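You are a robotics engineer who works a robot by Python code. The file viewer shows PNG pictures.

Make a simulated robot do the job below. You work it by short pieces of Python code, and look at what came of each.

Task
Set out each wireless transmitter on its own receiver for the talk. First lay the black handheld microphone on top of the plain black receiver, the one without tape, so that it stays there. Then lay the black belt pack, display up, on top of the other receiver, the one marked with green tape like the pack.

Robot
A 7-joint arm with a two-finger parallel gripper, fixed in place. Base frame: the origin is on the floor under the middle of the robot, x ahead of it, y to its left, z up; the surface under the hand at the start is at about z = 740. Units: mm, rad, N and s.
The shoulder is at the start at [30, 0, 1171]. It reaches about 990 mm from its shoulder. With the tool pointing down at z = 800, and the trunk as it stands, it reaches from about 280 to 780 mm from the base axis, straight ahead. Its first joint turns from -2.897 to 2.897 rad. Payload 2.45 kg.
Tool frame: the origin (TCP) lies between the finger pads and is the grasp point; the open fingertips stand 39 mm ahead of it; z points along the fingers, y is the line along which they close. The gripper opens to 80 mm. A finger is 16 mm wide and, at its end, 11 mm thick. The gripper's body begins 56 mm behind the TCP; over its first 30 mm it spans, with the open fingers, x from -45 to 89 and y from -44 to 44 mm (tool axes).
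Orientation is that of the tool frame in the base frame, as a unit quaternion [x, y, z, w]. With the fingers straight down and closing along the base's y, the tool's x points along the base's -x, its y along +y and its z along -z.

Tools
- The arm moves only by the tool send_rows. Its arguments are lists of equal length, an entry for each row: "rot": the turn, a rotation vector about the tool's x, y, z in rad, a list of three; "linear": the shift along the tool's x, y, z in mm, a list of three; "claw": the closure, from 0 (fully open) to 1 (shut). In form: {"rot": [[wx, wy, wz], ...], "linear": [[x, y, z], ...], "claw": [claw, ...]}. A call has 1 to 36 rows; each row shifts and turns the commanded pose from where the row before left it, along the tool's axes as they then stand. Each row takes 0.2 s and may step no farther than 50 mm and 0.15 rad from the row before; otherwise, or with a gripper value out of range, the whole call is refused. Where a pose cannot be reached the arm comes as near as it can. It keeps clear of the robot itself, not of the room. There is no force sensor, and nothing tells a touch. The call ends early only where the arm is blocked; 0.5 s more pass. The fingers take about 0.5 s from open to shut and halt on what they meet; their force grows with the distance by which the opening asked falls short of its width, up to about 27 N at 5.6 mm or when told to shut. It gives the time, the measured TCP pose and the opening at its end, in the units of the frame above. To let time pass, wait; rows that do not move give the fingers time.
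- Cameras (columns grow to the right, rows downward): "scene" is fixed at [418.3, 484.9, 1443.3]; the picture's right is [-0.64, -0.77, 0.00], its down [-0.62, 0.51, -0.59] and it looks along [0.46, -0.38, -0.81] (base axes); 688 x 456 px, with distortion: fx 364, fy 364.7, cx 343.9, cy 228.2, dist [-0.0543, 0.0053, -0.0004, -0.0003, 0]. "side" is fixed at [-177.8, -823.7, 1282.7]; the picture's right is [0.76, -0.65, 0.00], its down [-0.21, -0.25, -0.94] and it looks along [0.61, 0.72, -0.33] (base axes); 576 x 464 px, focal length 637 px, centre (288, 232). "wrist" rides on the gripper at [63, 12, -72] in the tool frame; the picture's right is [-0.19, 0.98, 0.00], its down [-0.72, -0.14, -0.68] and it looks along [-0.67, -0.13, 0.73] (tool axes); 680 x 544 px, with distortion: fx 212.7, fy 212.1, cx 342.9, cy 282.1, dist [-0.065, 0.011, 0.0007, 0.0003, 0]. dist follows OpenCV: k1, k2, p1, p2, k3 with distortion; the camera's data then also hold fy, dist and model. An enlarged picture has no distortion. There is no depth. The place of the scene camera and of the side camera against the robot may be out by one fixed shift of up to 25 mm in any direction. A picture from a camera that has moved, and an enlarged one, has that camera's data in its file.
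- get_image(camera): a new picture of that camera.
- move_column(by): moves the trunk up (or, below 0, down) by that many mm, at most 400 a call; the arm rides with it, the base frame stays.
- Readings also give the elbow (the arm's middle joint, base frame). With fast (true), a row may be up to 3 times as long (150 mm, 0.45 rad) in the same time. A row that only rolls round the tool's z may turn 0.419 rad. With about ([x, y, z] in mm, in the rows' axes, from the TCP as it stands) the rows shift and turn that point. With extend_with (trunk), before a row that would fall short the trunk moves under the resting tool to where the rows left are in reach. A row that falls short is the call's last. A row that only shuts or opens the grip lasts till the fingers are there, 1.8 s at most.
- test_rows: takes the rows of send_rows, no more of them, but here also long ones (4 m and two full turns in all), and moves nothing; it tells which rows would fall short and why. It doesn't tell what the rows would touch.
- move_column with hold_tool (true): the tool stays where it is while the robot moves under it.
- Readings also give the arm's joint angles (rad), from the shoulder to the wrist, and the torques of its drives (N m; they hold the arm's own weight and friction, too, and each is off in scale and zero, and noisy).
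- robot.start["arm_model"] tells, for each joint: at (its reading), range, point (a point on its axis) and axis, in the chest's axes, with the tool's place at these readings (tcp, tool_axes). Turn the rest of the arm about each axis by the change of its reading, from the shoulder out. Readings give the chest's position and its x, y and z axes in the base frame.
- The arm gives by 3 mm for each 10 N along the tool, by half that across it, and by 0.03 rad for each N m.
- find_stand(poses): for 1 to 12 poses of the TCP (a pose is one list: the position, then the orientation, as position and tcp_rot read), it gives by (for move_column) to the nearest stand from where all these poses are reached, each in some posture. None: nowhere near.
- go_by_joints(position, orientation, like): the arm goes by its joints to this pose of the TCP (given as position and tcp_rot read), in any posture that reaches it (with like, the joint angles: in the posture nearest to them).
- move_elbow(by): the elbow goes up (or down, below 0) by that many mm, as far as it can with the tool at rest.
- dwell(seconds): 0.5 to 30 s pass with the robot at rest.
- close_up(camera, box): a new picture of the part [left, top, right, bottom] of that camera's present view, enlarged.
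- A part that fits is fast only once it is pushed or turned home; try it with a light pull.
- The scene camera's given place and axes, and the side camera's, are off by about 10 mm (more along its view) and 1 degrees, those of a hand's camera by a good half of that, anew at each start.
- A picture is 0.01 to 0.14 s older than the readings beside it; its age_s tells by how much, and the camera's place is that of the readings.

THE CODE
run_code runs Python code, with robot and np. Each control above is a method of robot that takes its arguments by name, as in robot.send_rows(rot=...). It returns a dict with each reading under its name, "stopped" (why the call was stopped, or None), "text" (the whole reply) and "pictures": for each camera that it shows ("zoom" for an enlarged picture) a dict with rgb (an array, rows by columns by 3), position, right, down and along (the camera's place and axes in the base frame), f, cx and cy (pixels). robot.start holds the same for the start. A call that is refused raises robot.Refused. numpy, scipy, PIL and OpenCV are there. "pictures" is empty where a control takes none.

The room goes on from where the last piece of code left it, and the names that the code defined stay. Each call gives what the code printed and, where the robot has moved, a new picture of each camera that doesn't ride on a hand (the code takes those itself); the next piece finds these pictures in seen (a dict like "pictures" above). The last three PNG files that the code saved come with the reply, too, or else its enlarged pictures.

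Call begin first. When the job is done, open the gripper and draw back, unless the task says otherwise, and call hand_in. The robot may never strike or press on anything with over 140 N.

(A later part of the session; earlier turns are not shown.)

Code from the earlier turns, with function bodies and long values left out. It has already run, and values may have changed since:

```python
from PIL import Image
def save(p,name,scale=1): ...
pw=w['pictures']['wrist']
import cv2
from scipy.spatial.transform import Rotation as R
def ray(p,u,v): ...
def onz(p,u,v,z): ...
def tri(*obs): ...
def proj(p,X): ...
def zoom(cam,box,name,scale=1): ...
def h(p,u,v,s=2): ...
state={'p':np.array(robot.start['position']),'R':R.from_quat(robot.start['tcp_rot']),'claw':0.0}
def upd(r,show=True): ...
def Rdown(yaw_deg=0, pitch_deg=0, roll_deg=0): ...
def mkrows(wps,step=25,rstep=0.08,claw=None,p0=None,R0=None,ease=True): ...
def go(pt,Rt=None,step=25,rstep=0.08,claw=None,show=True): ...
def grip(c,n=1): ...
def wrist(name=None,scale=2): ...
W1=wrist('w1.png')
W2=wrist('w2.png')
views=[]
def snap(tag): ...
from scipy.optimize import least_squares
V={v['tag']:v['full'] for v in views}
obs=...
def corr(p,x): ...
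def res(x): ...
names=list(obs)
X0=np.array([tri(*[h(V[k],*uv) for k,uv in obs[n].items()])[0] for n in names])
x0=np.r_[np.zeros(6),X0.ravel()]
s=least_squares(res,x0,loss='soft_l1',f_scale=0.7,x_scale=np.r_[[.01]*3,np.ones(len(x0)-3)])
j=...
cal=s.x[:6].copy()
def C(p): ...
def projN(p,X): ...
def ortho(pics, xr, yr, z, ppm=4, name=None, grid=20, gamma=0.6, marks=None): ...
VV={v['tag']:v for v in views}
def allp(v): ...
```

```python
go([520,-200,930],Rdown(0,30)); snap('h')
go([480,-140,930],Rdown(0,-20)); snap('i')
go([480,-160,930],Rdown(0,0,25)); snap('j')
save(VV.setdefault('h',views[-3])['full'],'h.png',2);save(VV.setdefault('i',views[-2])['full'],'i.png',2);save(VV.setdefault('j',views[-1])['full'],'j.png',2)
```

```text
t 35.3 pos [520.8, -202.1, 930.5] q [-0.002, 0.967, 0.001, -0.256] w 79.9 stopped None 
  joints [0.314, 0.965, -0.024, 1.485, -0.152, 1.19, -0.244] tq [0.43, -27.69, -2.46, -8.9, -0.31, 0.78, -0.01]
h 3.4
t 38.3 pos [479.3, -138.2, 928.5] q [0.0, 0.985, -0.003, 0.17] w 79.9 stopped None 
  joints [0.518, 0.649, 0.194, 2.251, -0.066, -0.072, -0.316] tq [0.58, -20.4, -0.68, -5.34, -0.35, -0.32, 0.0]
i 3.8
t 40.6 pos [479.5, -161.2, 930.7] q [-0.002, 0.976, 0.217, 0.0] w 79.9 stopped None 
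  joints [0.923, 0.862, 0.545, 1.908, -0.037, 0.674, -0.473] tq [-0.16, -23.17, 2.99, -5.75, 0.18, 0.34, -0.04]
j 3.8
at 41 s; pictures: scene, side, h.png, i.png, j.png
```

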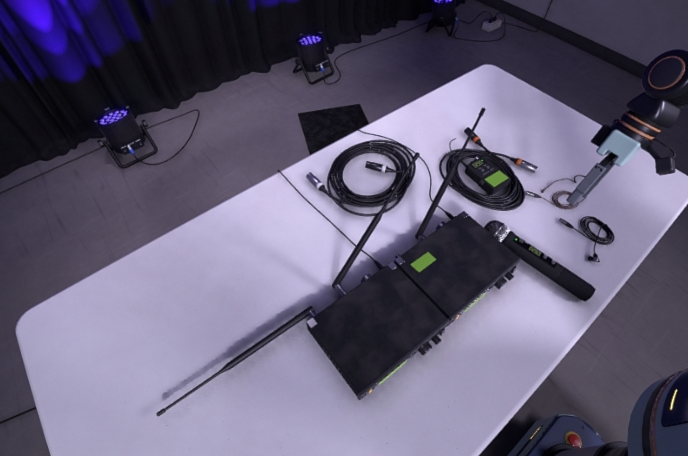

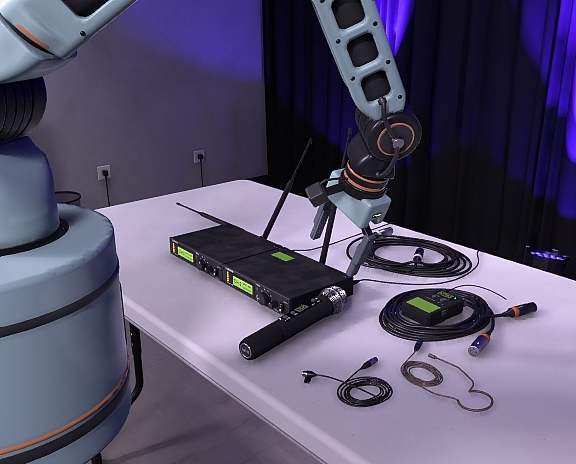

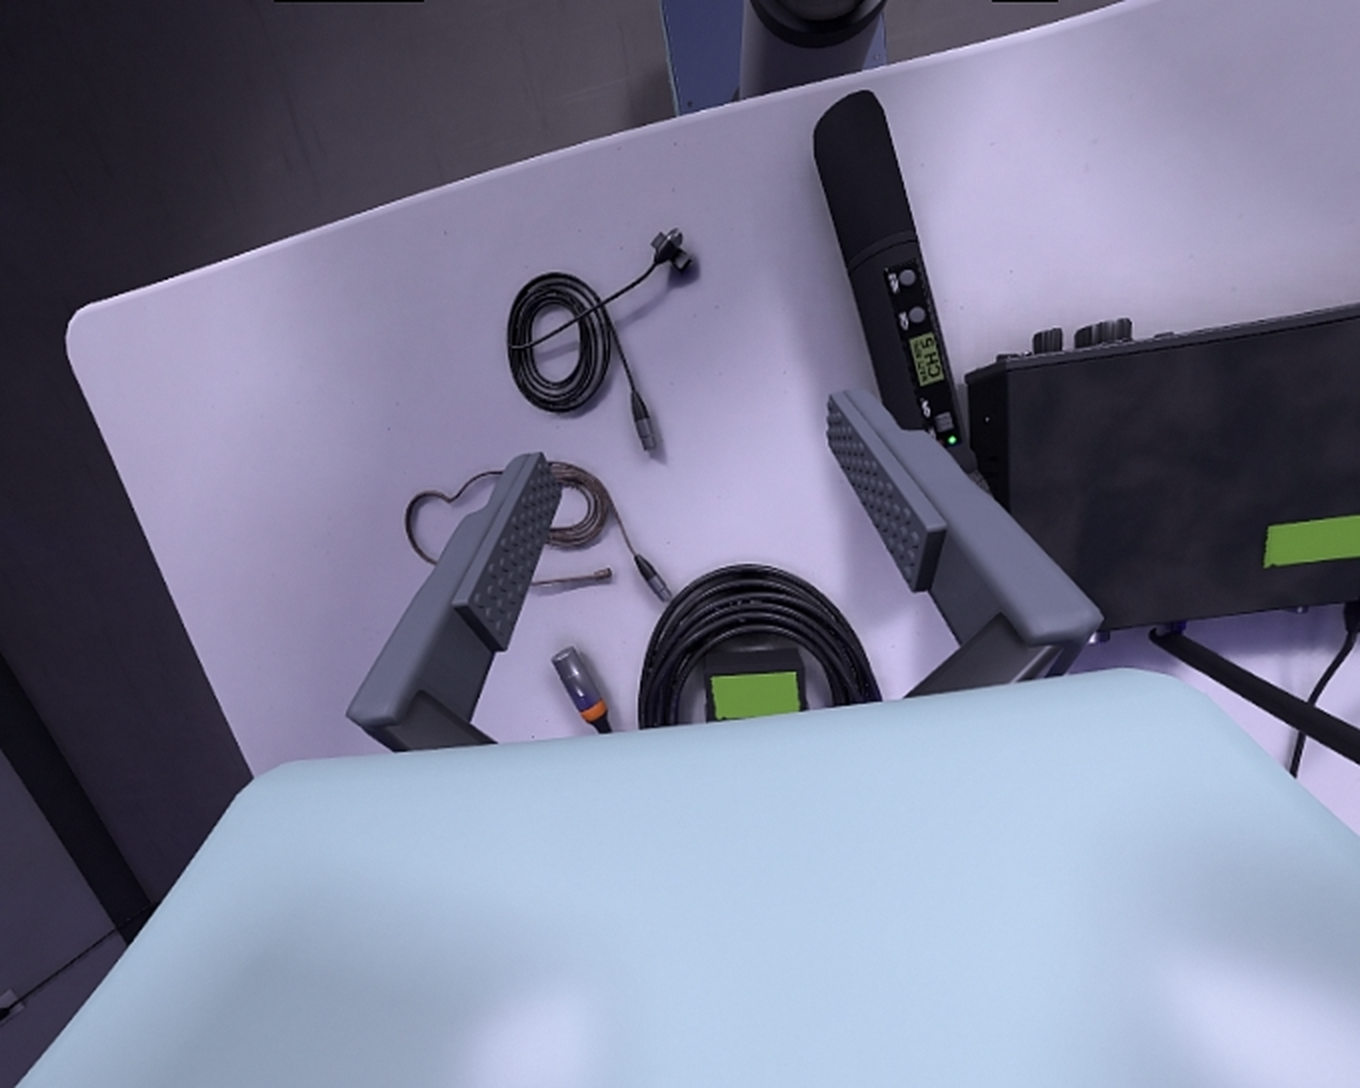

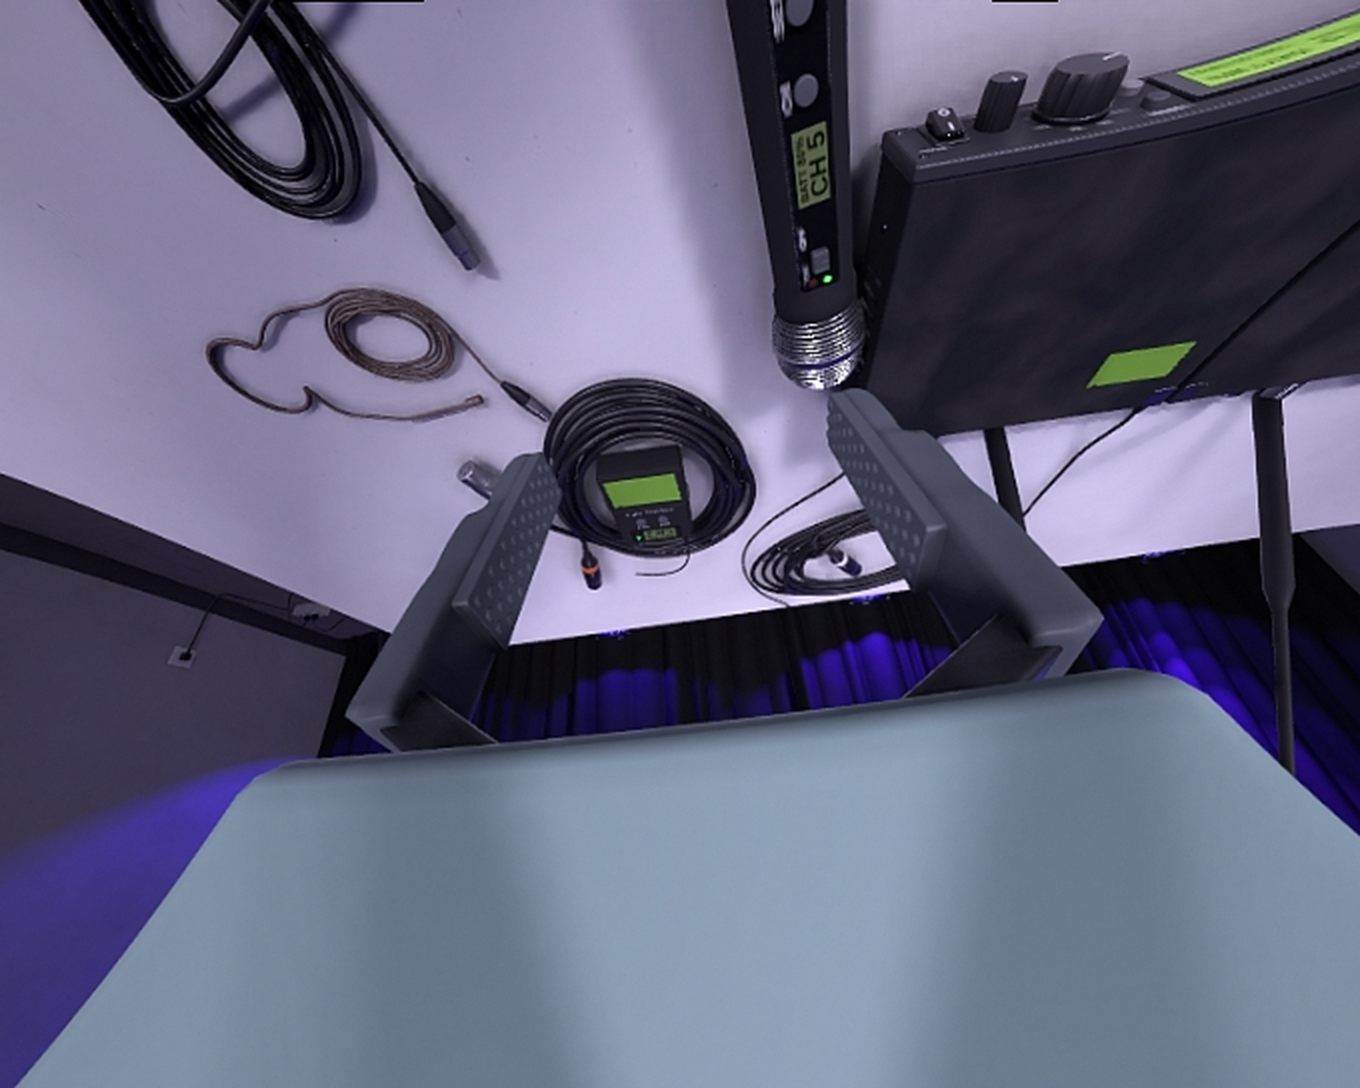

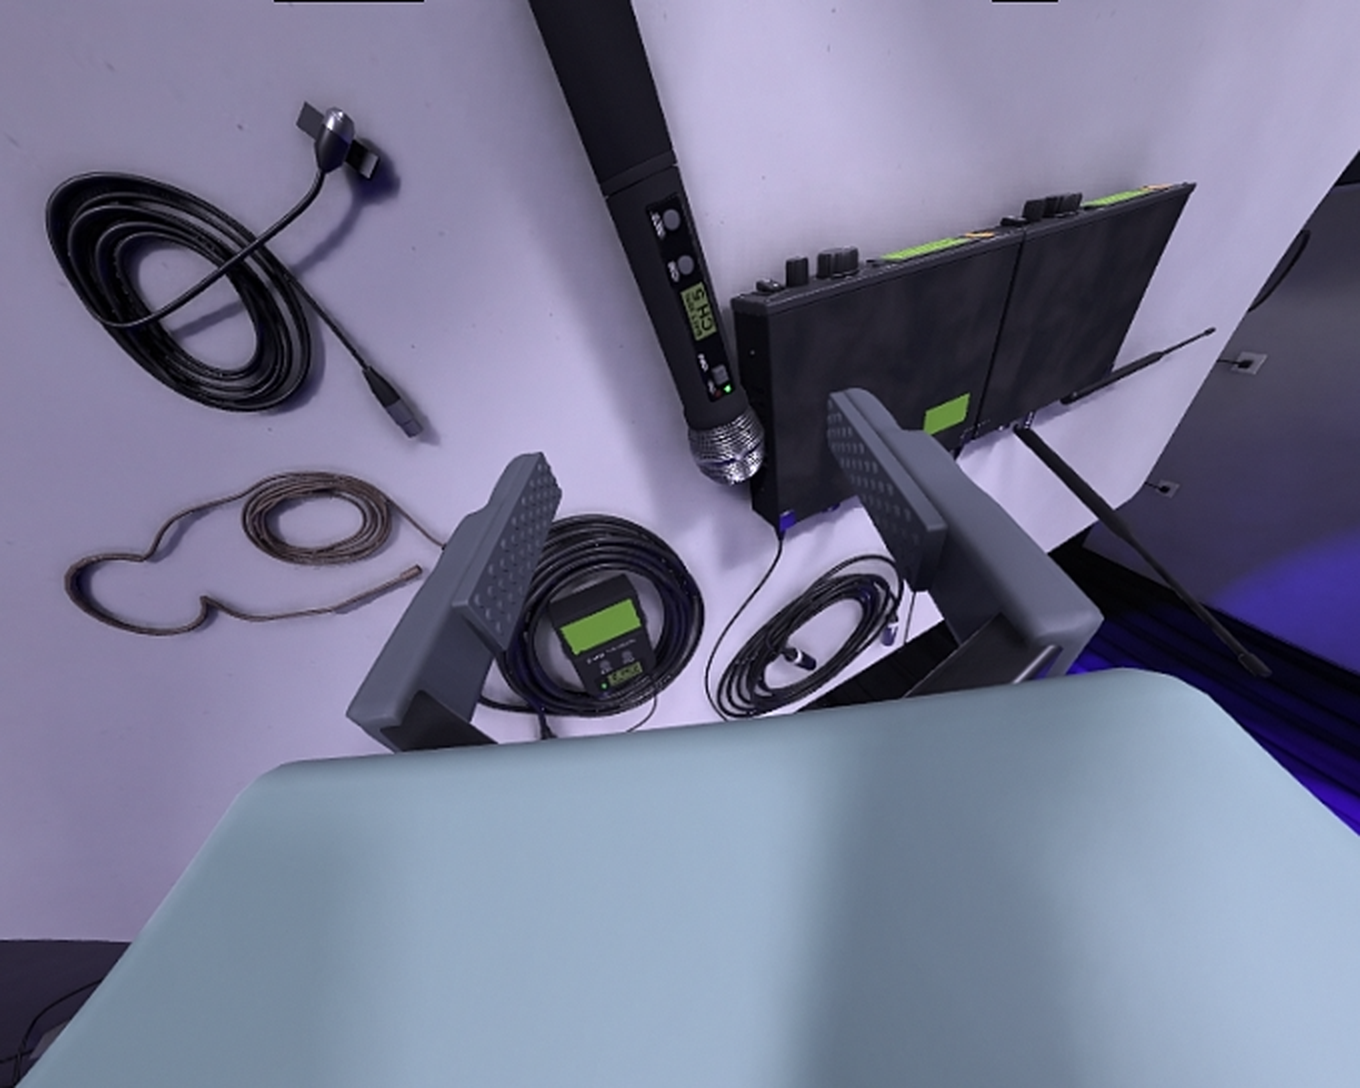

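```python
for k in 'hij': V[k]=VV[k]['full']
obs['micled'].update(h=(952,440),i=(827,279),j=(728,389))
obs['SET'].update(h=(908,277),j=(672,218))
obs['CH'].update(h=(918,315),i=(806,89),j=(685,265))
obs['packled'].update(i=(639,538),j=(604,685))
obs['rxspot'].update(h=(987,419),i=(885,227),j=(752,352))
obs['anttip'].update(i=(636,575))
obs['spot2']=dict(w1=(513,193),b=(406,112),h=(675,143),j=(240,127),d=(730,74))
obs['spot2'].pop('d')
names=list(obs)
X0=np.array([tri(*[h(V[k],*uv) for k,uv in obs[n].items()])[0] for n in names])
x0=np.r_[np.zeros(6),X0.ravel()]
s=least_squares(res,x0,loss='soft_l1',f_scale=0.7,x_scale=np.r_[[.01]*3,np.ones(len(x0)-3)])
print('after',np.sqrt(np.mean(s.fun**2)),s.x[:6].round(4))
j=0
for i,n in enumerate(names):
    m=len(obs[n]); print(n,s.x[6+3*i:9+3*i].round(1),np.linalg.norm(s.fun[j:j+2*m].reshape(-1,2),axis=1).round(1)); j+=2*m
cal=s.x[:6].copy()
go([455,-82,900],Rdown(9))
FT={}
for c in (0,0.25,0.55):
    r=grip(c,3)
    FT[c]=(r['gripper_width'],robot.close_up(camera='wrist',box=[220,160,490,376])['pictures']['zoom'],
           robot.close_up(camera='side',box=[270,190,390,290])['pictures']['zoom'],state['p'].copy(),state['R'])
im=np.vstack([np.hstack([FT[c][1]['rgb'][:464],FT[c][2]['rgb'][:464]]) for c in FT]); Image.fromarray(im).save('ft.png')
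print(FT[0][1]['rgb'].shape,FT[0][2]['rgb'].shape)
```

```text
after 8.860632741972807 [ 4.1000e-03  7.3000e-03  1.2800e-02 -1.0333e+00  6.3744e+00  1.9942e+00]
micled [515.6 -70.5 785. ] [0.4 0.9 0.5 1.  0.4 0.2 0.1 0.2 0.9 0.4 1.3 0.7]
SET [431.6 -85.7 783.3] [0.6 0.8 0.5 0.2 0.1 0.3 0.4 0.3]
CH [450.4 -82.6 783.2] [0.1 0.7 0.4 0.5 0.4 0.5 1.7 1.4]
packled [ 718.4 -215.6  775.5] [0.5 0.3 0.3 0.5 0.6 0.3 0.3 0.6 0.4 0.5 0.7]
packSET [ 692.  -206.3  777.6] [0.1 0.5 0.1 0.8]
packCH [ 693.4 -187.2  777.6] [0.1 0.2 0.2]
spot1 [364.7  41.7 738.6] [0.7 0.9 0.4 0.7]
spot6 [ 553.4 -235.9  742.4] [0.2 0.3]
fm [485.5 175.1 781.5] [0.7 0.8 0.2 0.1]
anttip [ 829.9 -250.8  751.8] [0.6 0.4 0.3 0.8 0.3 0.5 1.1]
rxspot [508.  -39.9 765.1] [0.1 0.4 0.5 1.3 0.9]
spot2 [ 317.9 -196.5  708.5] [  0.7   9.4  18.2 106.5]
t 42.8 pos [455.7, -80.9, 900.9] q [-0.074, 0.997, 0.001, 0.004] w 79.9 stopped None 
  joints [0.291, 0.709, 0.117, 2.166, -0.272, 0.272, -0.089] tq [-0.07, -22.08, -1.77, -5.34, -0.28, 0.13, -0.14]
t 43.4 pos [455.6, -81.1, 900.8] q [-0.074, 0.997, 0.001, 0.004] w 79.9 stopped None 
  joints [0.291, 0.709, 0.117, 2.166, -0.272, 0.274, -0.089] tq [0.62, -20.81, -1.44, -5.4, -0.2, 0.15, -0.04]
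t 44.6 pos [455.9, -81.1, 900.4] q [-0.074, 0.997, 0.001, 0.004] w 60.1 stopped None 
  joints [0.291, 0.71, 0.117, 2.164, -0.272, 0.274, -0.089] tq [-0.17, -21.5, -1.15, -5.07, -0.15, 0.21, -0.07]
t 45.8 pos [456.2, -81.1, 901.0] q [-0.074, 0.997, 0.001, 0.002] w 35.9 stopped None 
  joints [0.291, 0.71, 0.117, 2.164, -0.271, 0.276, -0.089] tq [0.3, -22.17, -0.55, -5.68, -0.31, 0.12, -0.07]
(545, 680, 3) (464, 576, 3)
at 46 s; pictures: scene, side, ft.png
```

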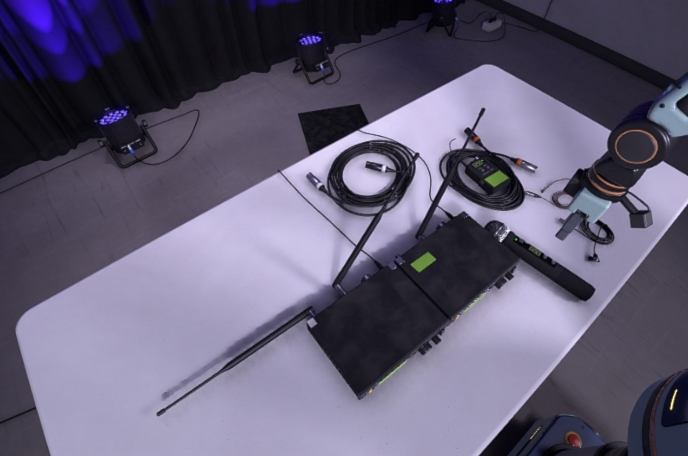

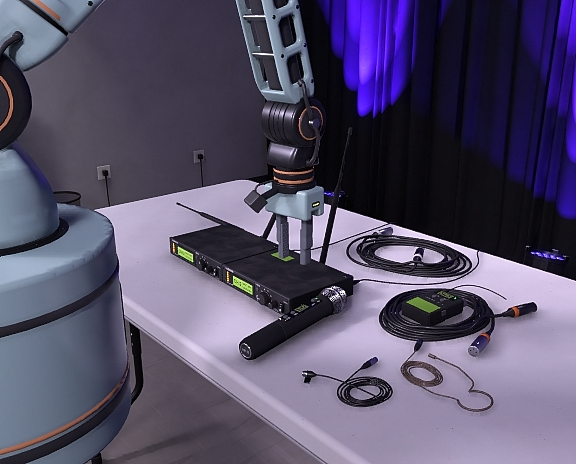

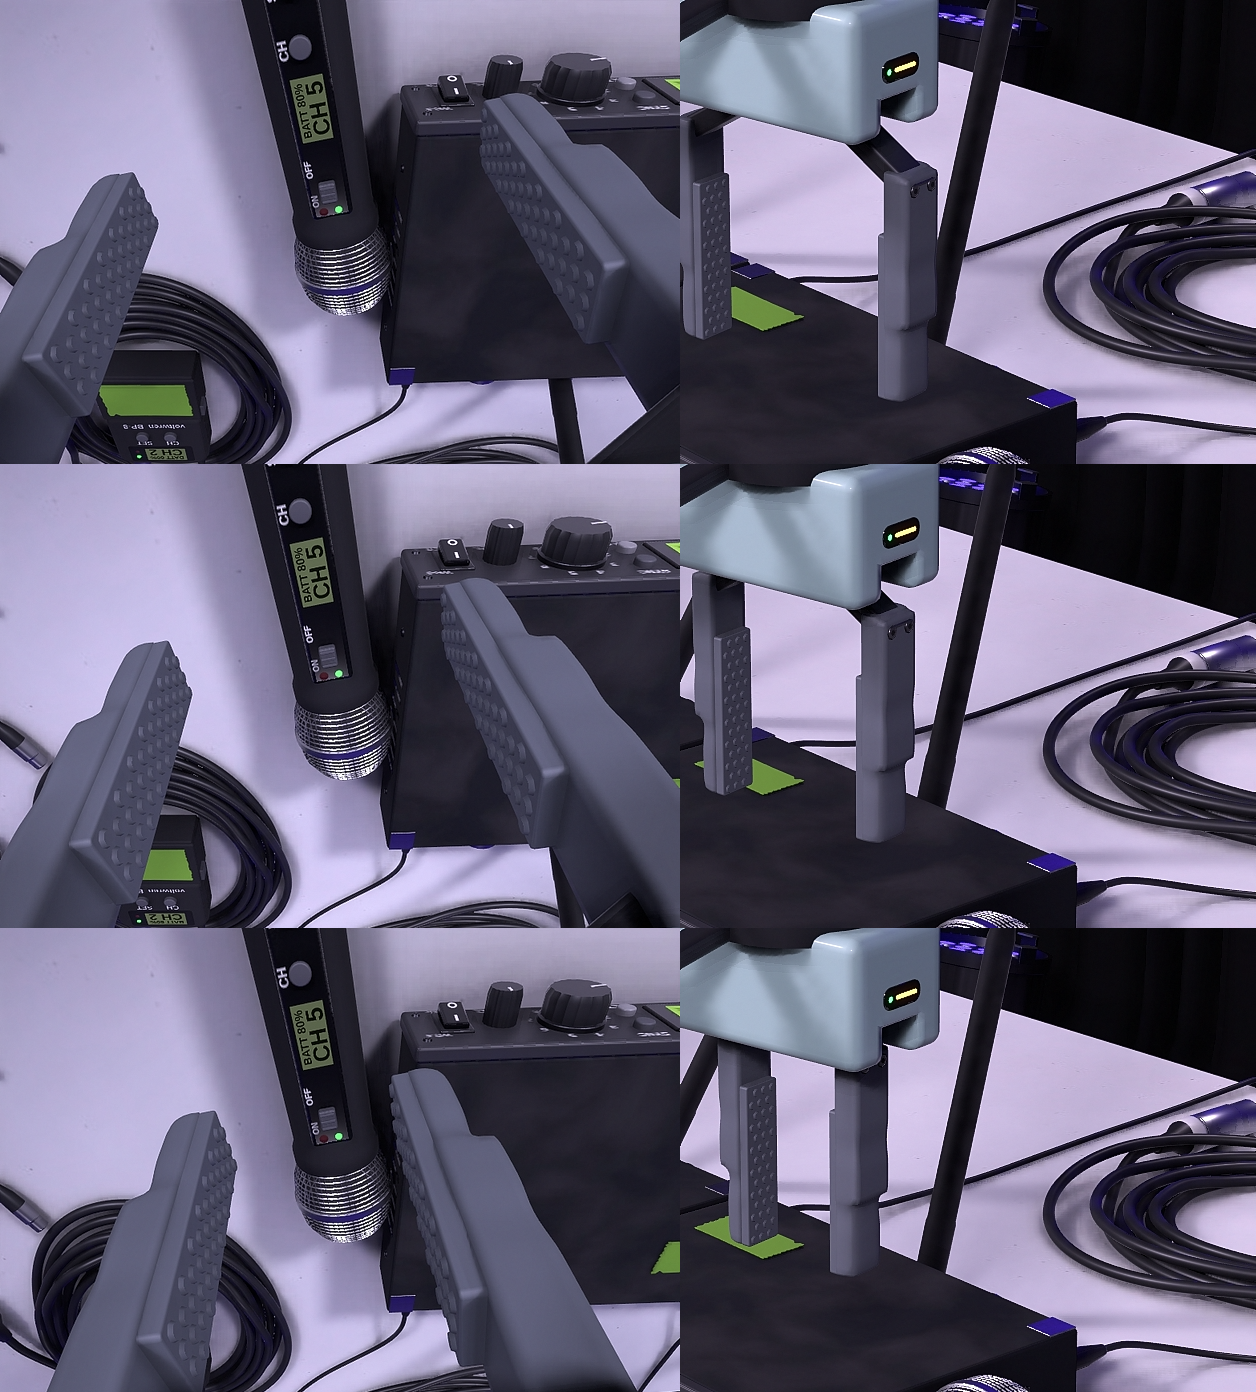

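```python
obs.pop('spot2')
names=list(obs)
X0=np.array([tri(*[h(V[k],*uv) for k,uv in obs[n].items()])[0] for n in names])
x0=np.r_[np.zeros(6),X0.ravel()]
s=least_squares(res,x0,loss='soft_l1',f_scale=0.7,x_scale=np.r_[[.01]*3,np.ones(len(x0)-3)])
print('after',np.sqrt(np.mean(s.fun**2)),s.x[:6].round(4))
j=0
for i,n in enumerate(names):
    m=len(obs[n]); print(n,s.x[6+3*i:9+3*i].round(1),np.linalg.norm(s.fun[j:j+2*m].reshape(-1,2),axis=1).round(1)); j+=2*m
cal=s.x[:6].copy()
def intool(p,u,v,P,Rt,x=8):
    o,d=ray(C(p),u,v); o=Rt.inv().apply(o-P); d=Rt.inv().apply(d); return (o+d*(x-o[0])/d[0]).round(1)
for c,pts in {0:[(134,173),(486,100),(45,355),(606,265)],0.25:[(167,641-464),(446,584-464),(86,836-464),(545,768-464)],0.55:[(215,1111-928),(394,1075-928),(160,1333-928),(463,1293-928)]}.items():
    w,p,_,P,Rt=FT[c]; print(w,[intool(p,u,v,P,Rt) for u,v in pts],[intool(p,u,v,P,Rt,-8) for u,v in ({0:[(158,224)],0.25:[(190,694-464)],0.55:[(235,1168-928)]}[c])])
ortho([C(FT[0][1])],(440,620),(-140,0),764,5,'o1.png')
ortho(allp(VV['b']),(320,620),(-160,0),762,4,'o2.png')
ortho(allp(VV['c']),(320,620),(-160,0),762,4,'o3.png');
```

```text
after 0.4214801673188729 [ 5.8000e-03  8.1000e-03  1.2400e-02 -1.2777e+00  6.6856e+00  2.2378e+00]
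micled [515.6 -70.5 784.8] [0.3 0.9 0.4 0.9 0.4 0.2 0.1 0.2 0.9 0.4 1.1 0.7]
SET [431.6 -85.8 783.2] [0.5 0.9 0.4 0.2 0.2 0.3 0.5 0.4]
CH [450.3 -82.6 783.2] [0.1 0.8 0.4 0.5 0.4 0.5 1.6 1.4]
packled [ 718.7 -215.5  775. ] [0.4 0.4 0.3 0.5 0.5 0.3 0.1 0.7 0.5 0.6 0.5]
packSET [ 692.1 -206.3  777.4] [0.1 0.5 0.1 0.7]
packCH [ 693.4 -187.2  777.4] [0.1 0.2 0.2]
spot1 [364.5  41.7 738.5] [0.8 1.  0.4 0.8]
spot6 [ 553.4 -236.   742.5] [0.2 0.3]
fm [485.4 175.1 781.5] [0.8 0.7 0.3 0.2]
anttip [ 830.2 -250.8  751. ] [0.5 0.4 0.3 0.7 0.3 0.5 1.1]
rxspot [507.8 -40.1 765.2] [0.1 0.5 0.5 1.2 0.9]
79.9 [array([  8. , -40.2,  36.1]), array([ 8. , 41.5, 37.4]), array([  8., -40., -22.]), array([  8. ,  41.6, -21.7])] [array([ -8. , -41.4,  38.8])]
60.1 [array([  8. , -30.9,  30.6]), array([ 8. , 31.7, 31.5]), array([  8. , -31.6, -26.9]), array([  8. ,  31.9, -27.2])] [array([ -8. , -31.7,  33. ])]
35.9 [array([  8. , -18.9,  26.3]), array([ 8. , 20.2, 26.9]), array([  8. , -19.1, -33. ]), array([  8. ,  20.4, -33.3])] [array([ -8. , -19.3,  27.3])]
at 46 s; pictures: o1.png, o2.png, o3.png
```

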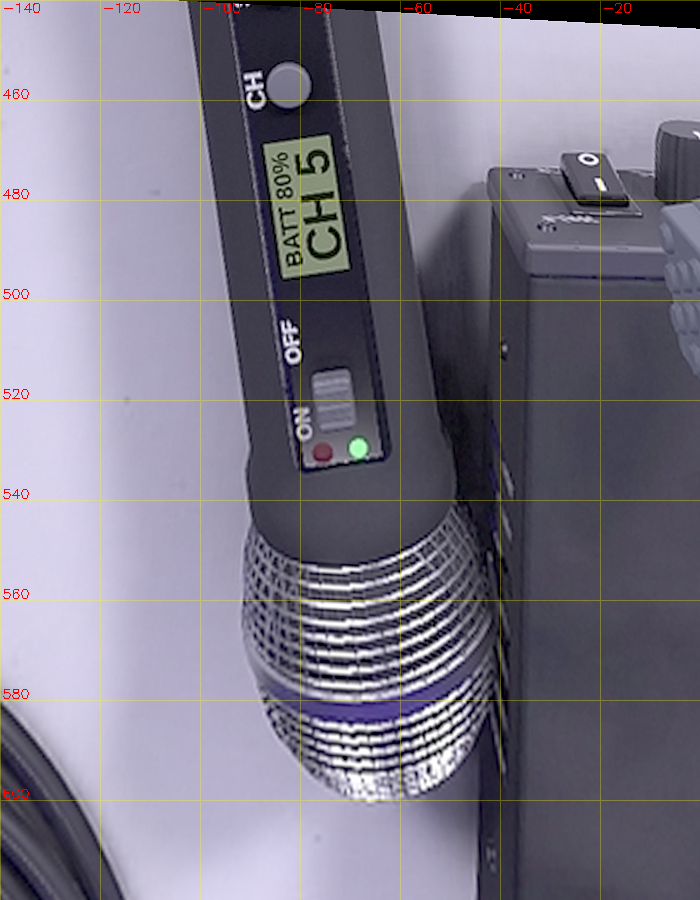

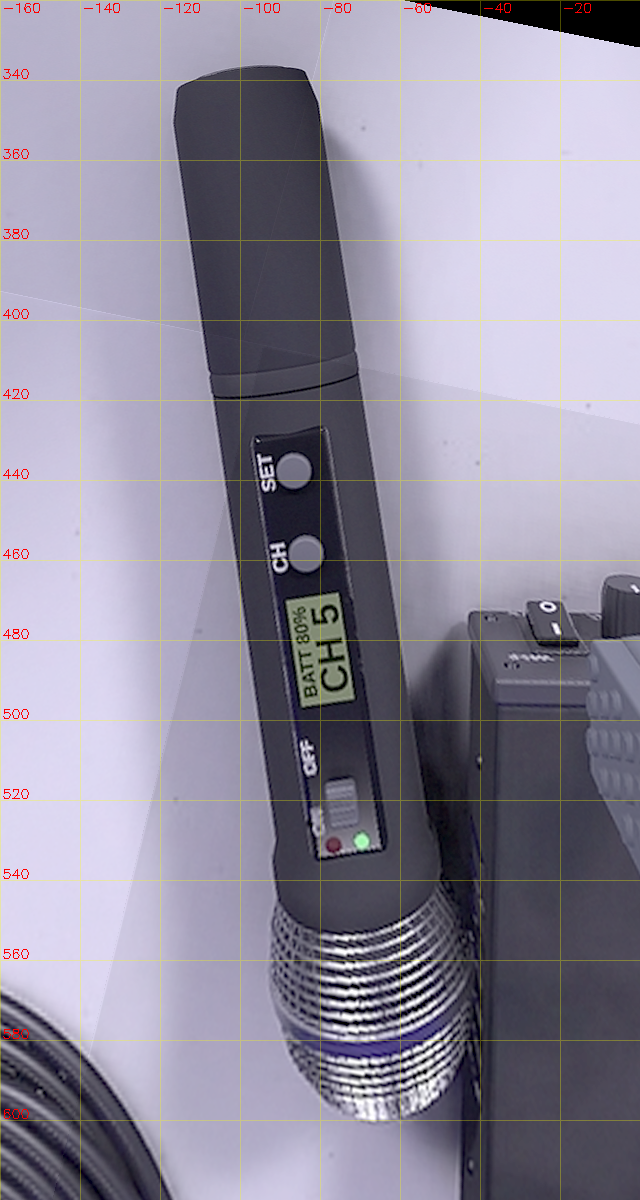

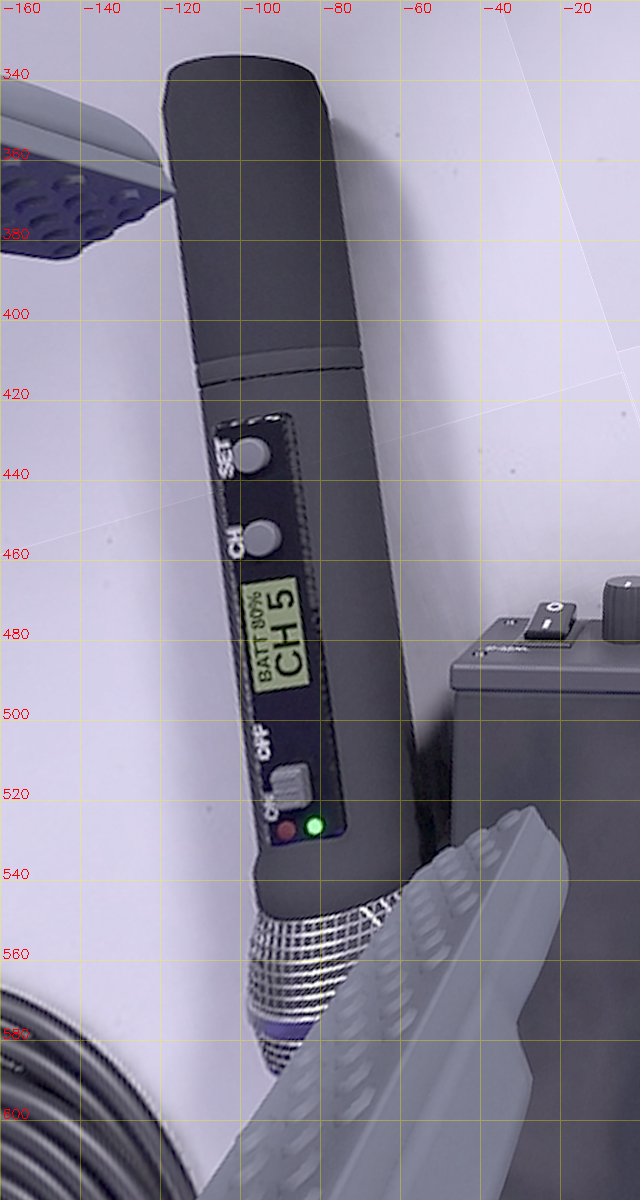

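```python
def fine(pt,Rt,tol=0.7,n=3,step=10):
    pt=np.array(pt,float)
    for i in range(n):
        e=np.linalg.norm(state['p']-pt); er=np.linalg.norm((state['R'].inv()*Rt).as_rotvec())
        if e<tol and er<0.005: break
        go(pt,Rt,step=step,show=False)
    print('at',state['p'],'err',(state['p']-pt).round(1),'rot err deg',np.degrees((Rt.inv()*state['R']).as_rotvec()).round(2),'w',state['r']['gripper_width'],'tq',state['r']['joint torques'])
grip(0.325,3)
Rm=Rdown(8.7)
go([465,-80.3,830],Rm,step=15)
fine([465,-80.3,830],Rm)
v=snap('m1'); save(v['full'],'m1.png',2)
ortho(allp(v),(400,620),(-150,0),762,5,'o1.png')
ortho(allp(VV['rx2']),(440,700),(130,430),783.5,4,'o3.png');
```

```text
t 47.0 pos [453.5, -81.4, 900.1] q [-0.074, 0.997, 0.001, 0.002] w 54.1 stopped None 
  joints [0.291, 0.71, 0.117, 2.166, -0.272, 0.272, -0.091] tq [0.05, -21.64, -1.09, -5.17, -0.27, 0.1, -0.13]
t 48.8 pos [467.0, -81.1, 830.4] q [-0.077, 0.997, 0.001, 0.001] w 54.1 stopped None 
  joints [0.243, 0.89, 0.07, 2.079, -0.284, 0.18, -0.075] tq [0.05, -23.08, -2.21, -4.83, -0.14, 0.05, 0.1]
at [464.4 -81.2 829. ] err [-0.6 -0.9 -1. ] rot err deg [-0.11 -0.12  0.21] w 54.1 tq [0.11, -23.35, -0.9, -4.37, -0.23, 0.02, -0.11]
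m1 3.9
at 51 s; pictures: scene, side, m1.png, o1.png, o3.png
```

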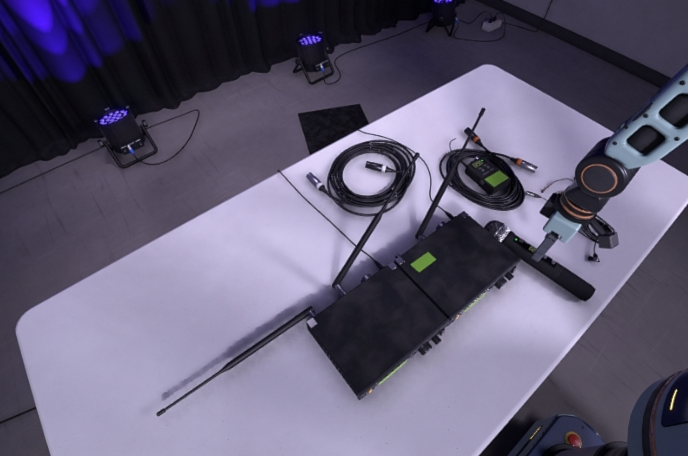

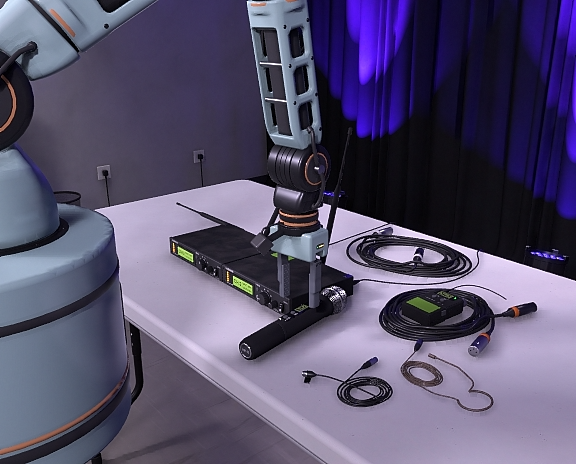

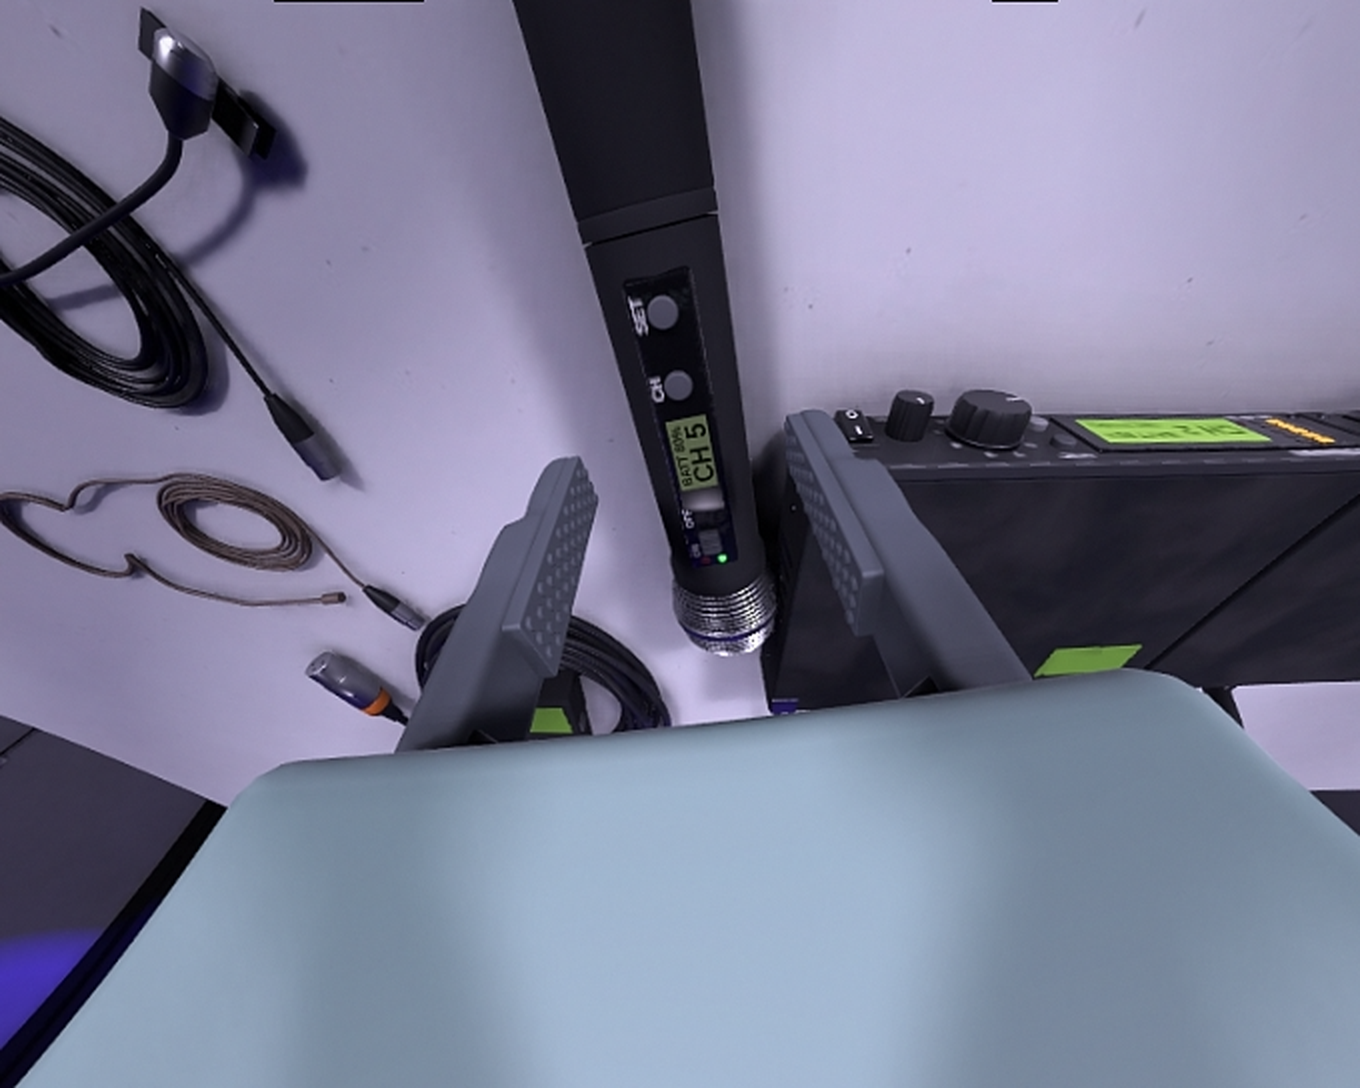

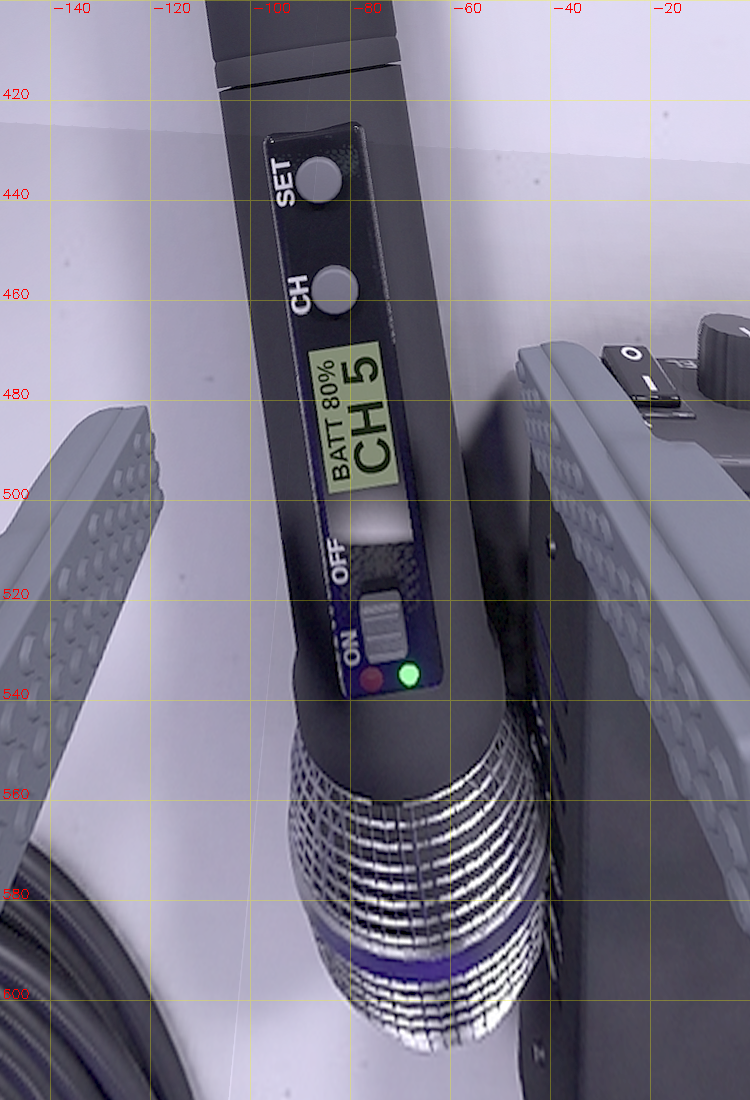

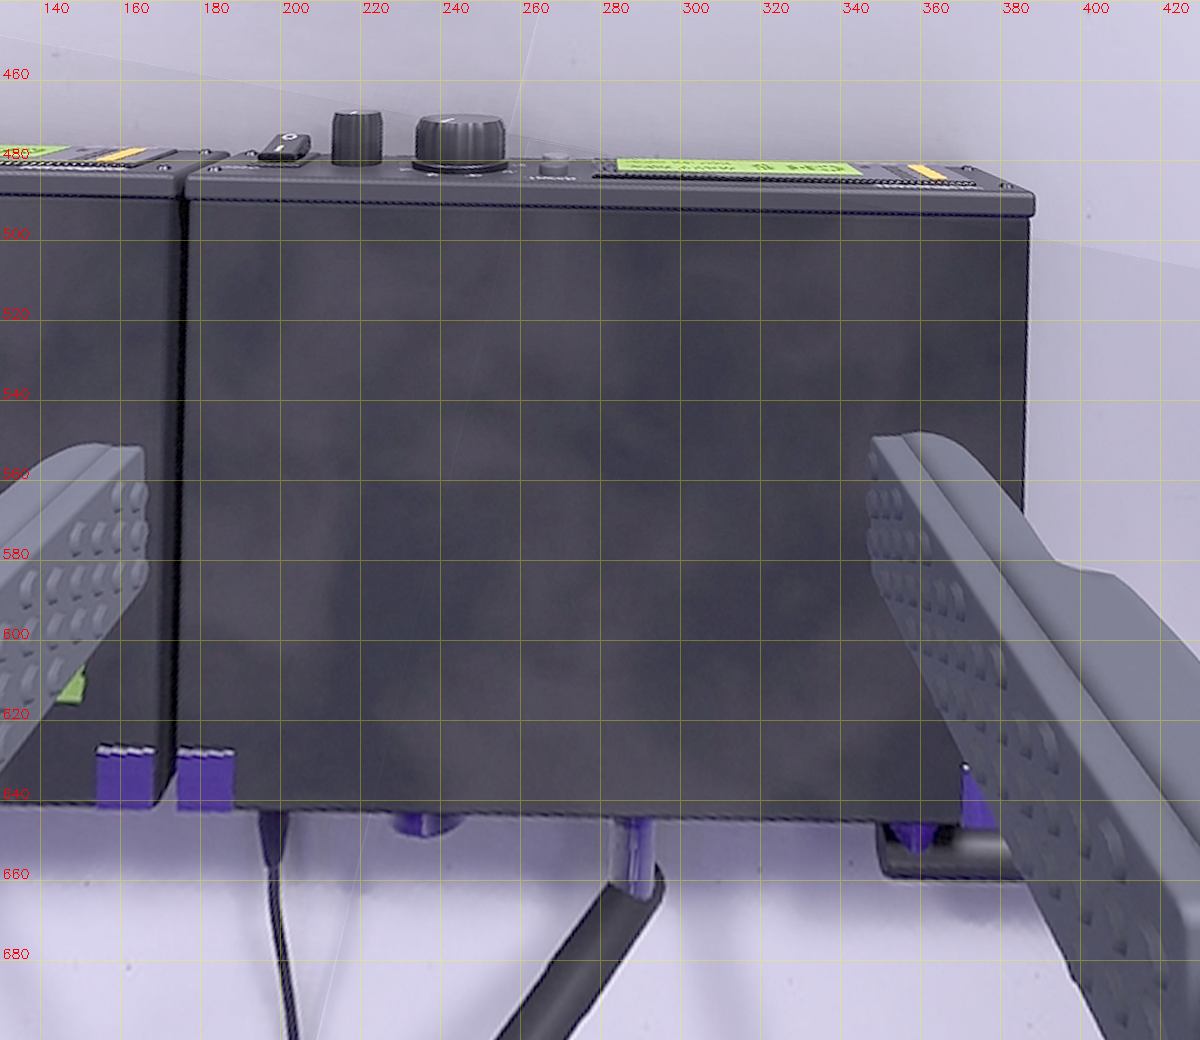

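```python
def rel(d,step=10,claw=None,rot=None,show=True,rstep=0.05):
    # pure relative move in the base frame (rot: base-frame rotation)
    Rt=state['R'] if rot is None else rot*state['R']
    return go(state['p']+np.array(d,float),Rt,step=step,claw=claw,show=show,rstep=rstep)
rel([0,0.3,-30],step=8)
rel([464.5-state['p'][0],0,778-state['p'][2]],step=5)
v=snap('m2'); save(v['full'],'m2.png',2)
zoom('side',[240,260,370,370],'z1.png',1.5); zoom('scene',[480,190,610,310],'z2.png',1.5);
```

```text
t 52.3 pos [464.9, -79.8, 798.8] q [-0.074, 0.997, 0.002, 0.001] w 54.1 stopped None 
  joints [0.225, 0.967, 0.047, 2.051, -0.281, 0.129, -0.065] tq [-0.29, -23.61, -2.07, -4.29, -0.25, 0.05, -0.1]
t 54.1 pos [465.6, -78.8, 778.7] q [-0.074, 0.997, 0.002, 0.001] w 54.1 stopped None 
  joints [0.216, 1.018, 0.037, 2.026, -0.281, 0.101, -0.063] tq [-0.39, -24.81, -1.53, -3.94, -0.15, 0.01, -0.11]
m2 3.5
at 54 s; pictures: scene, side, m2.png, z1.png, z2.png
```

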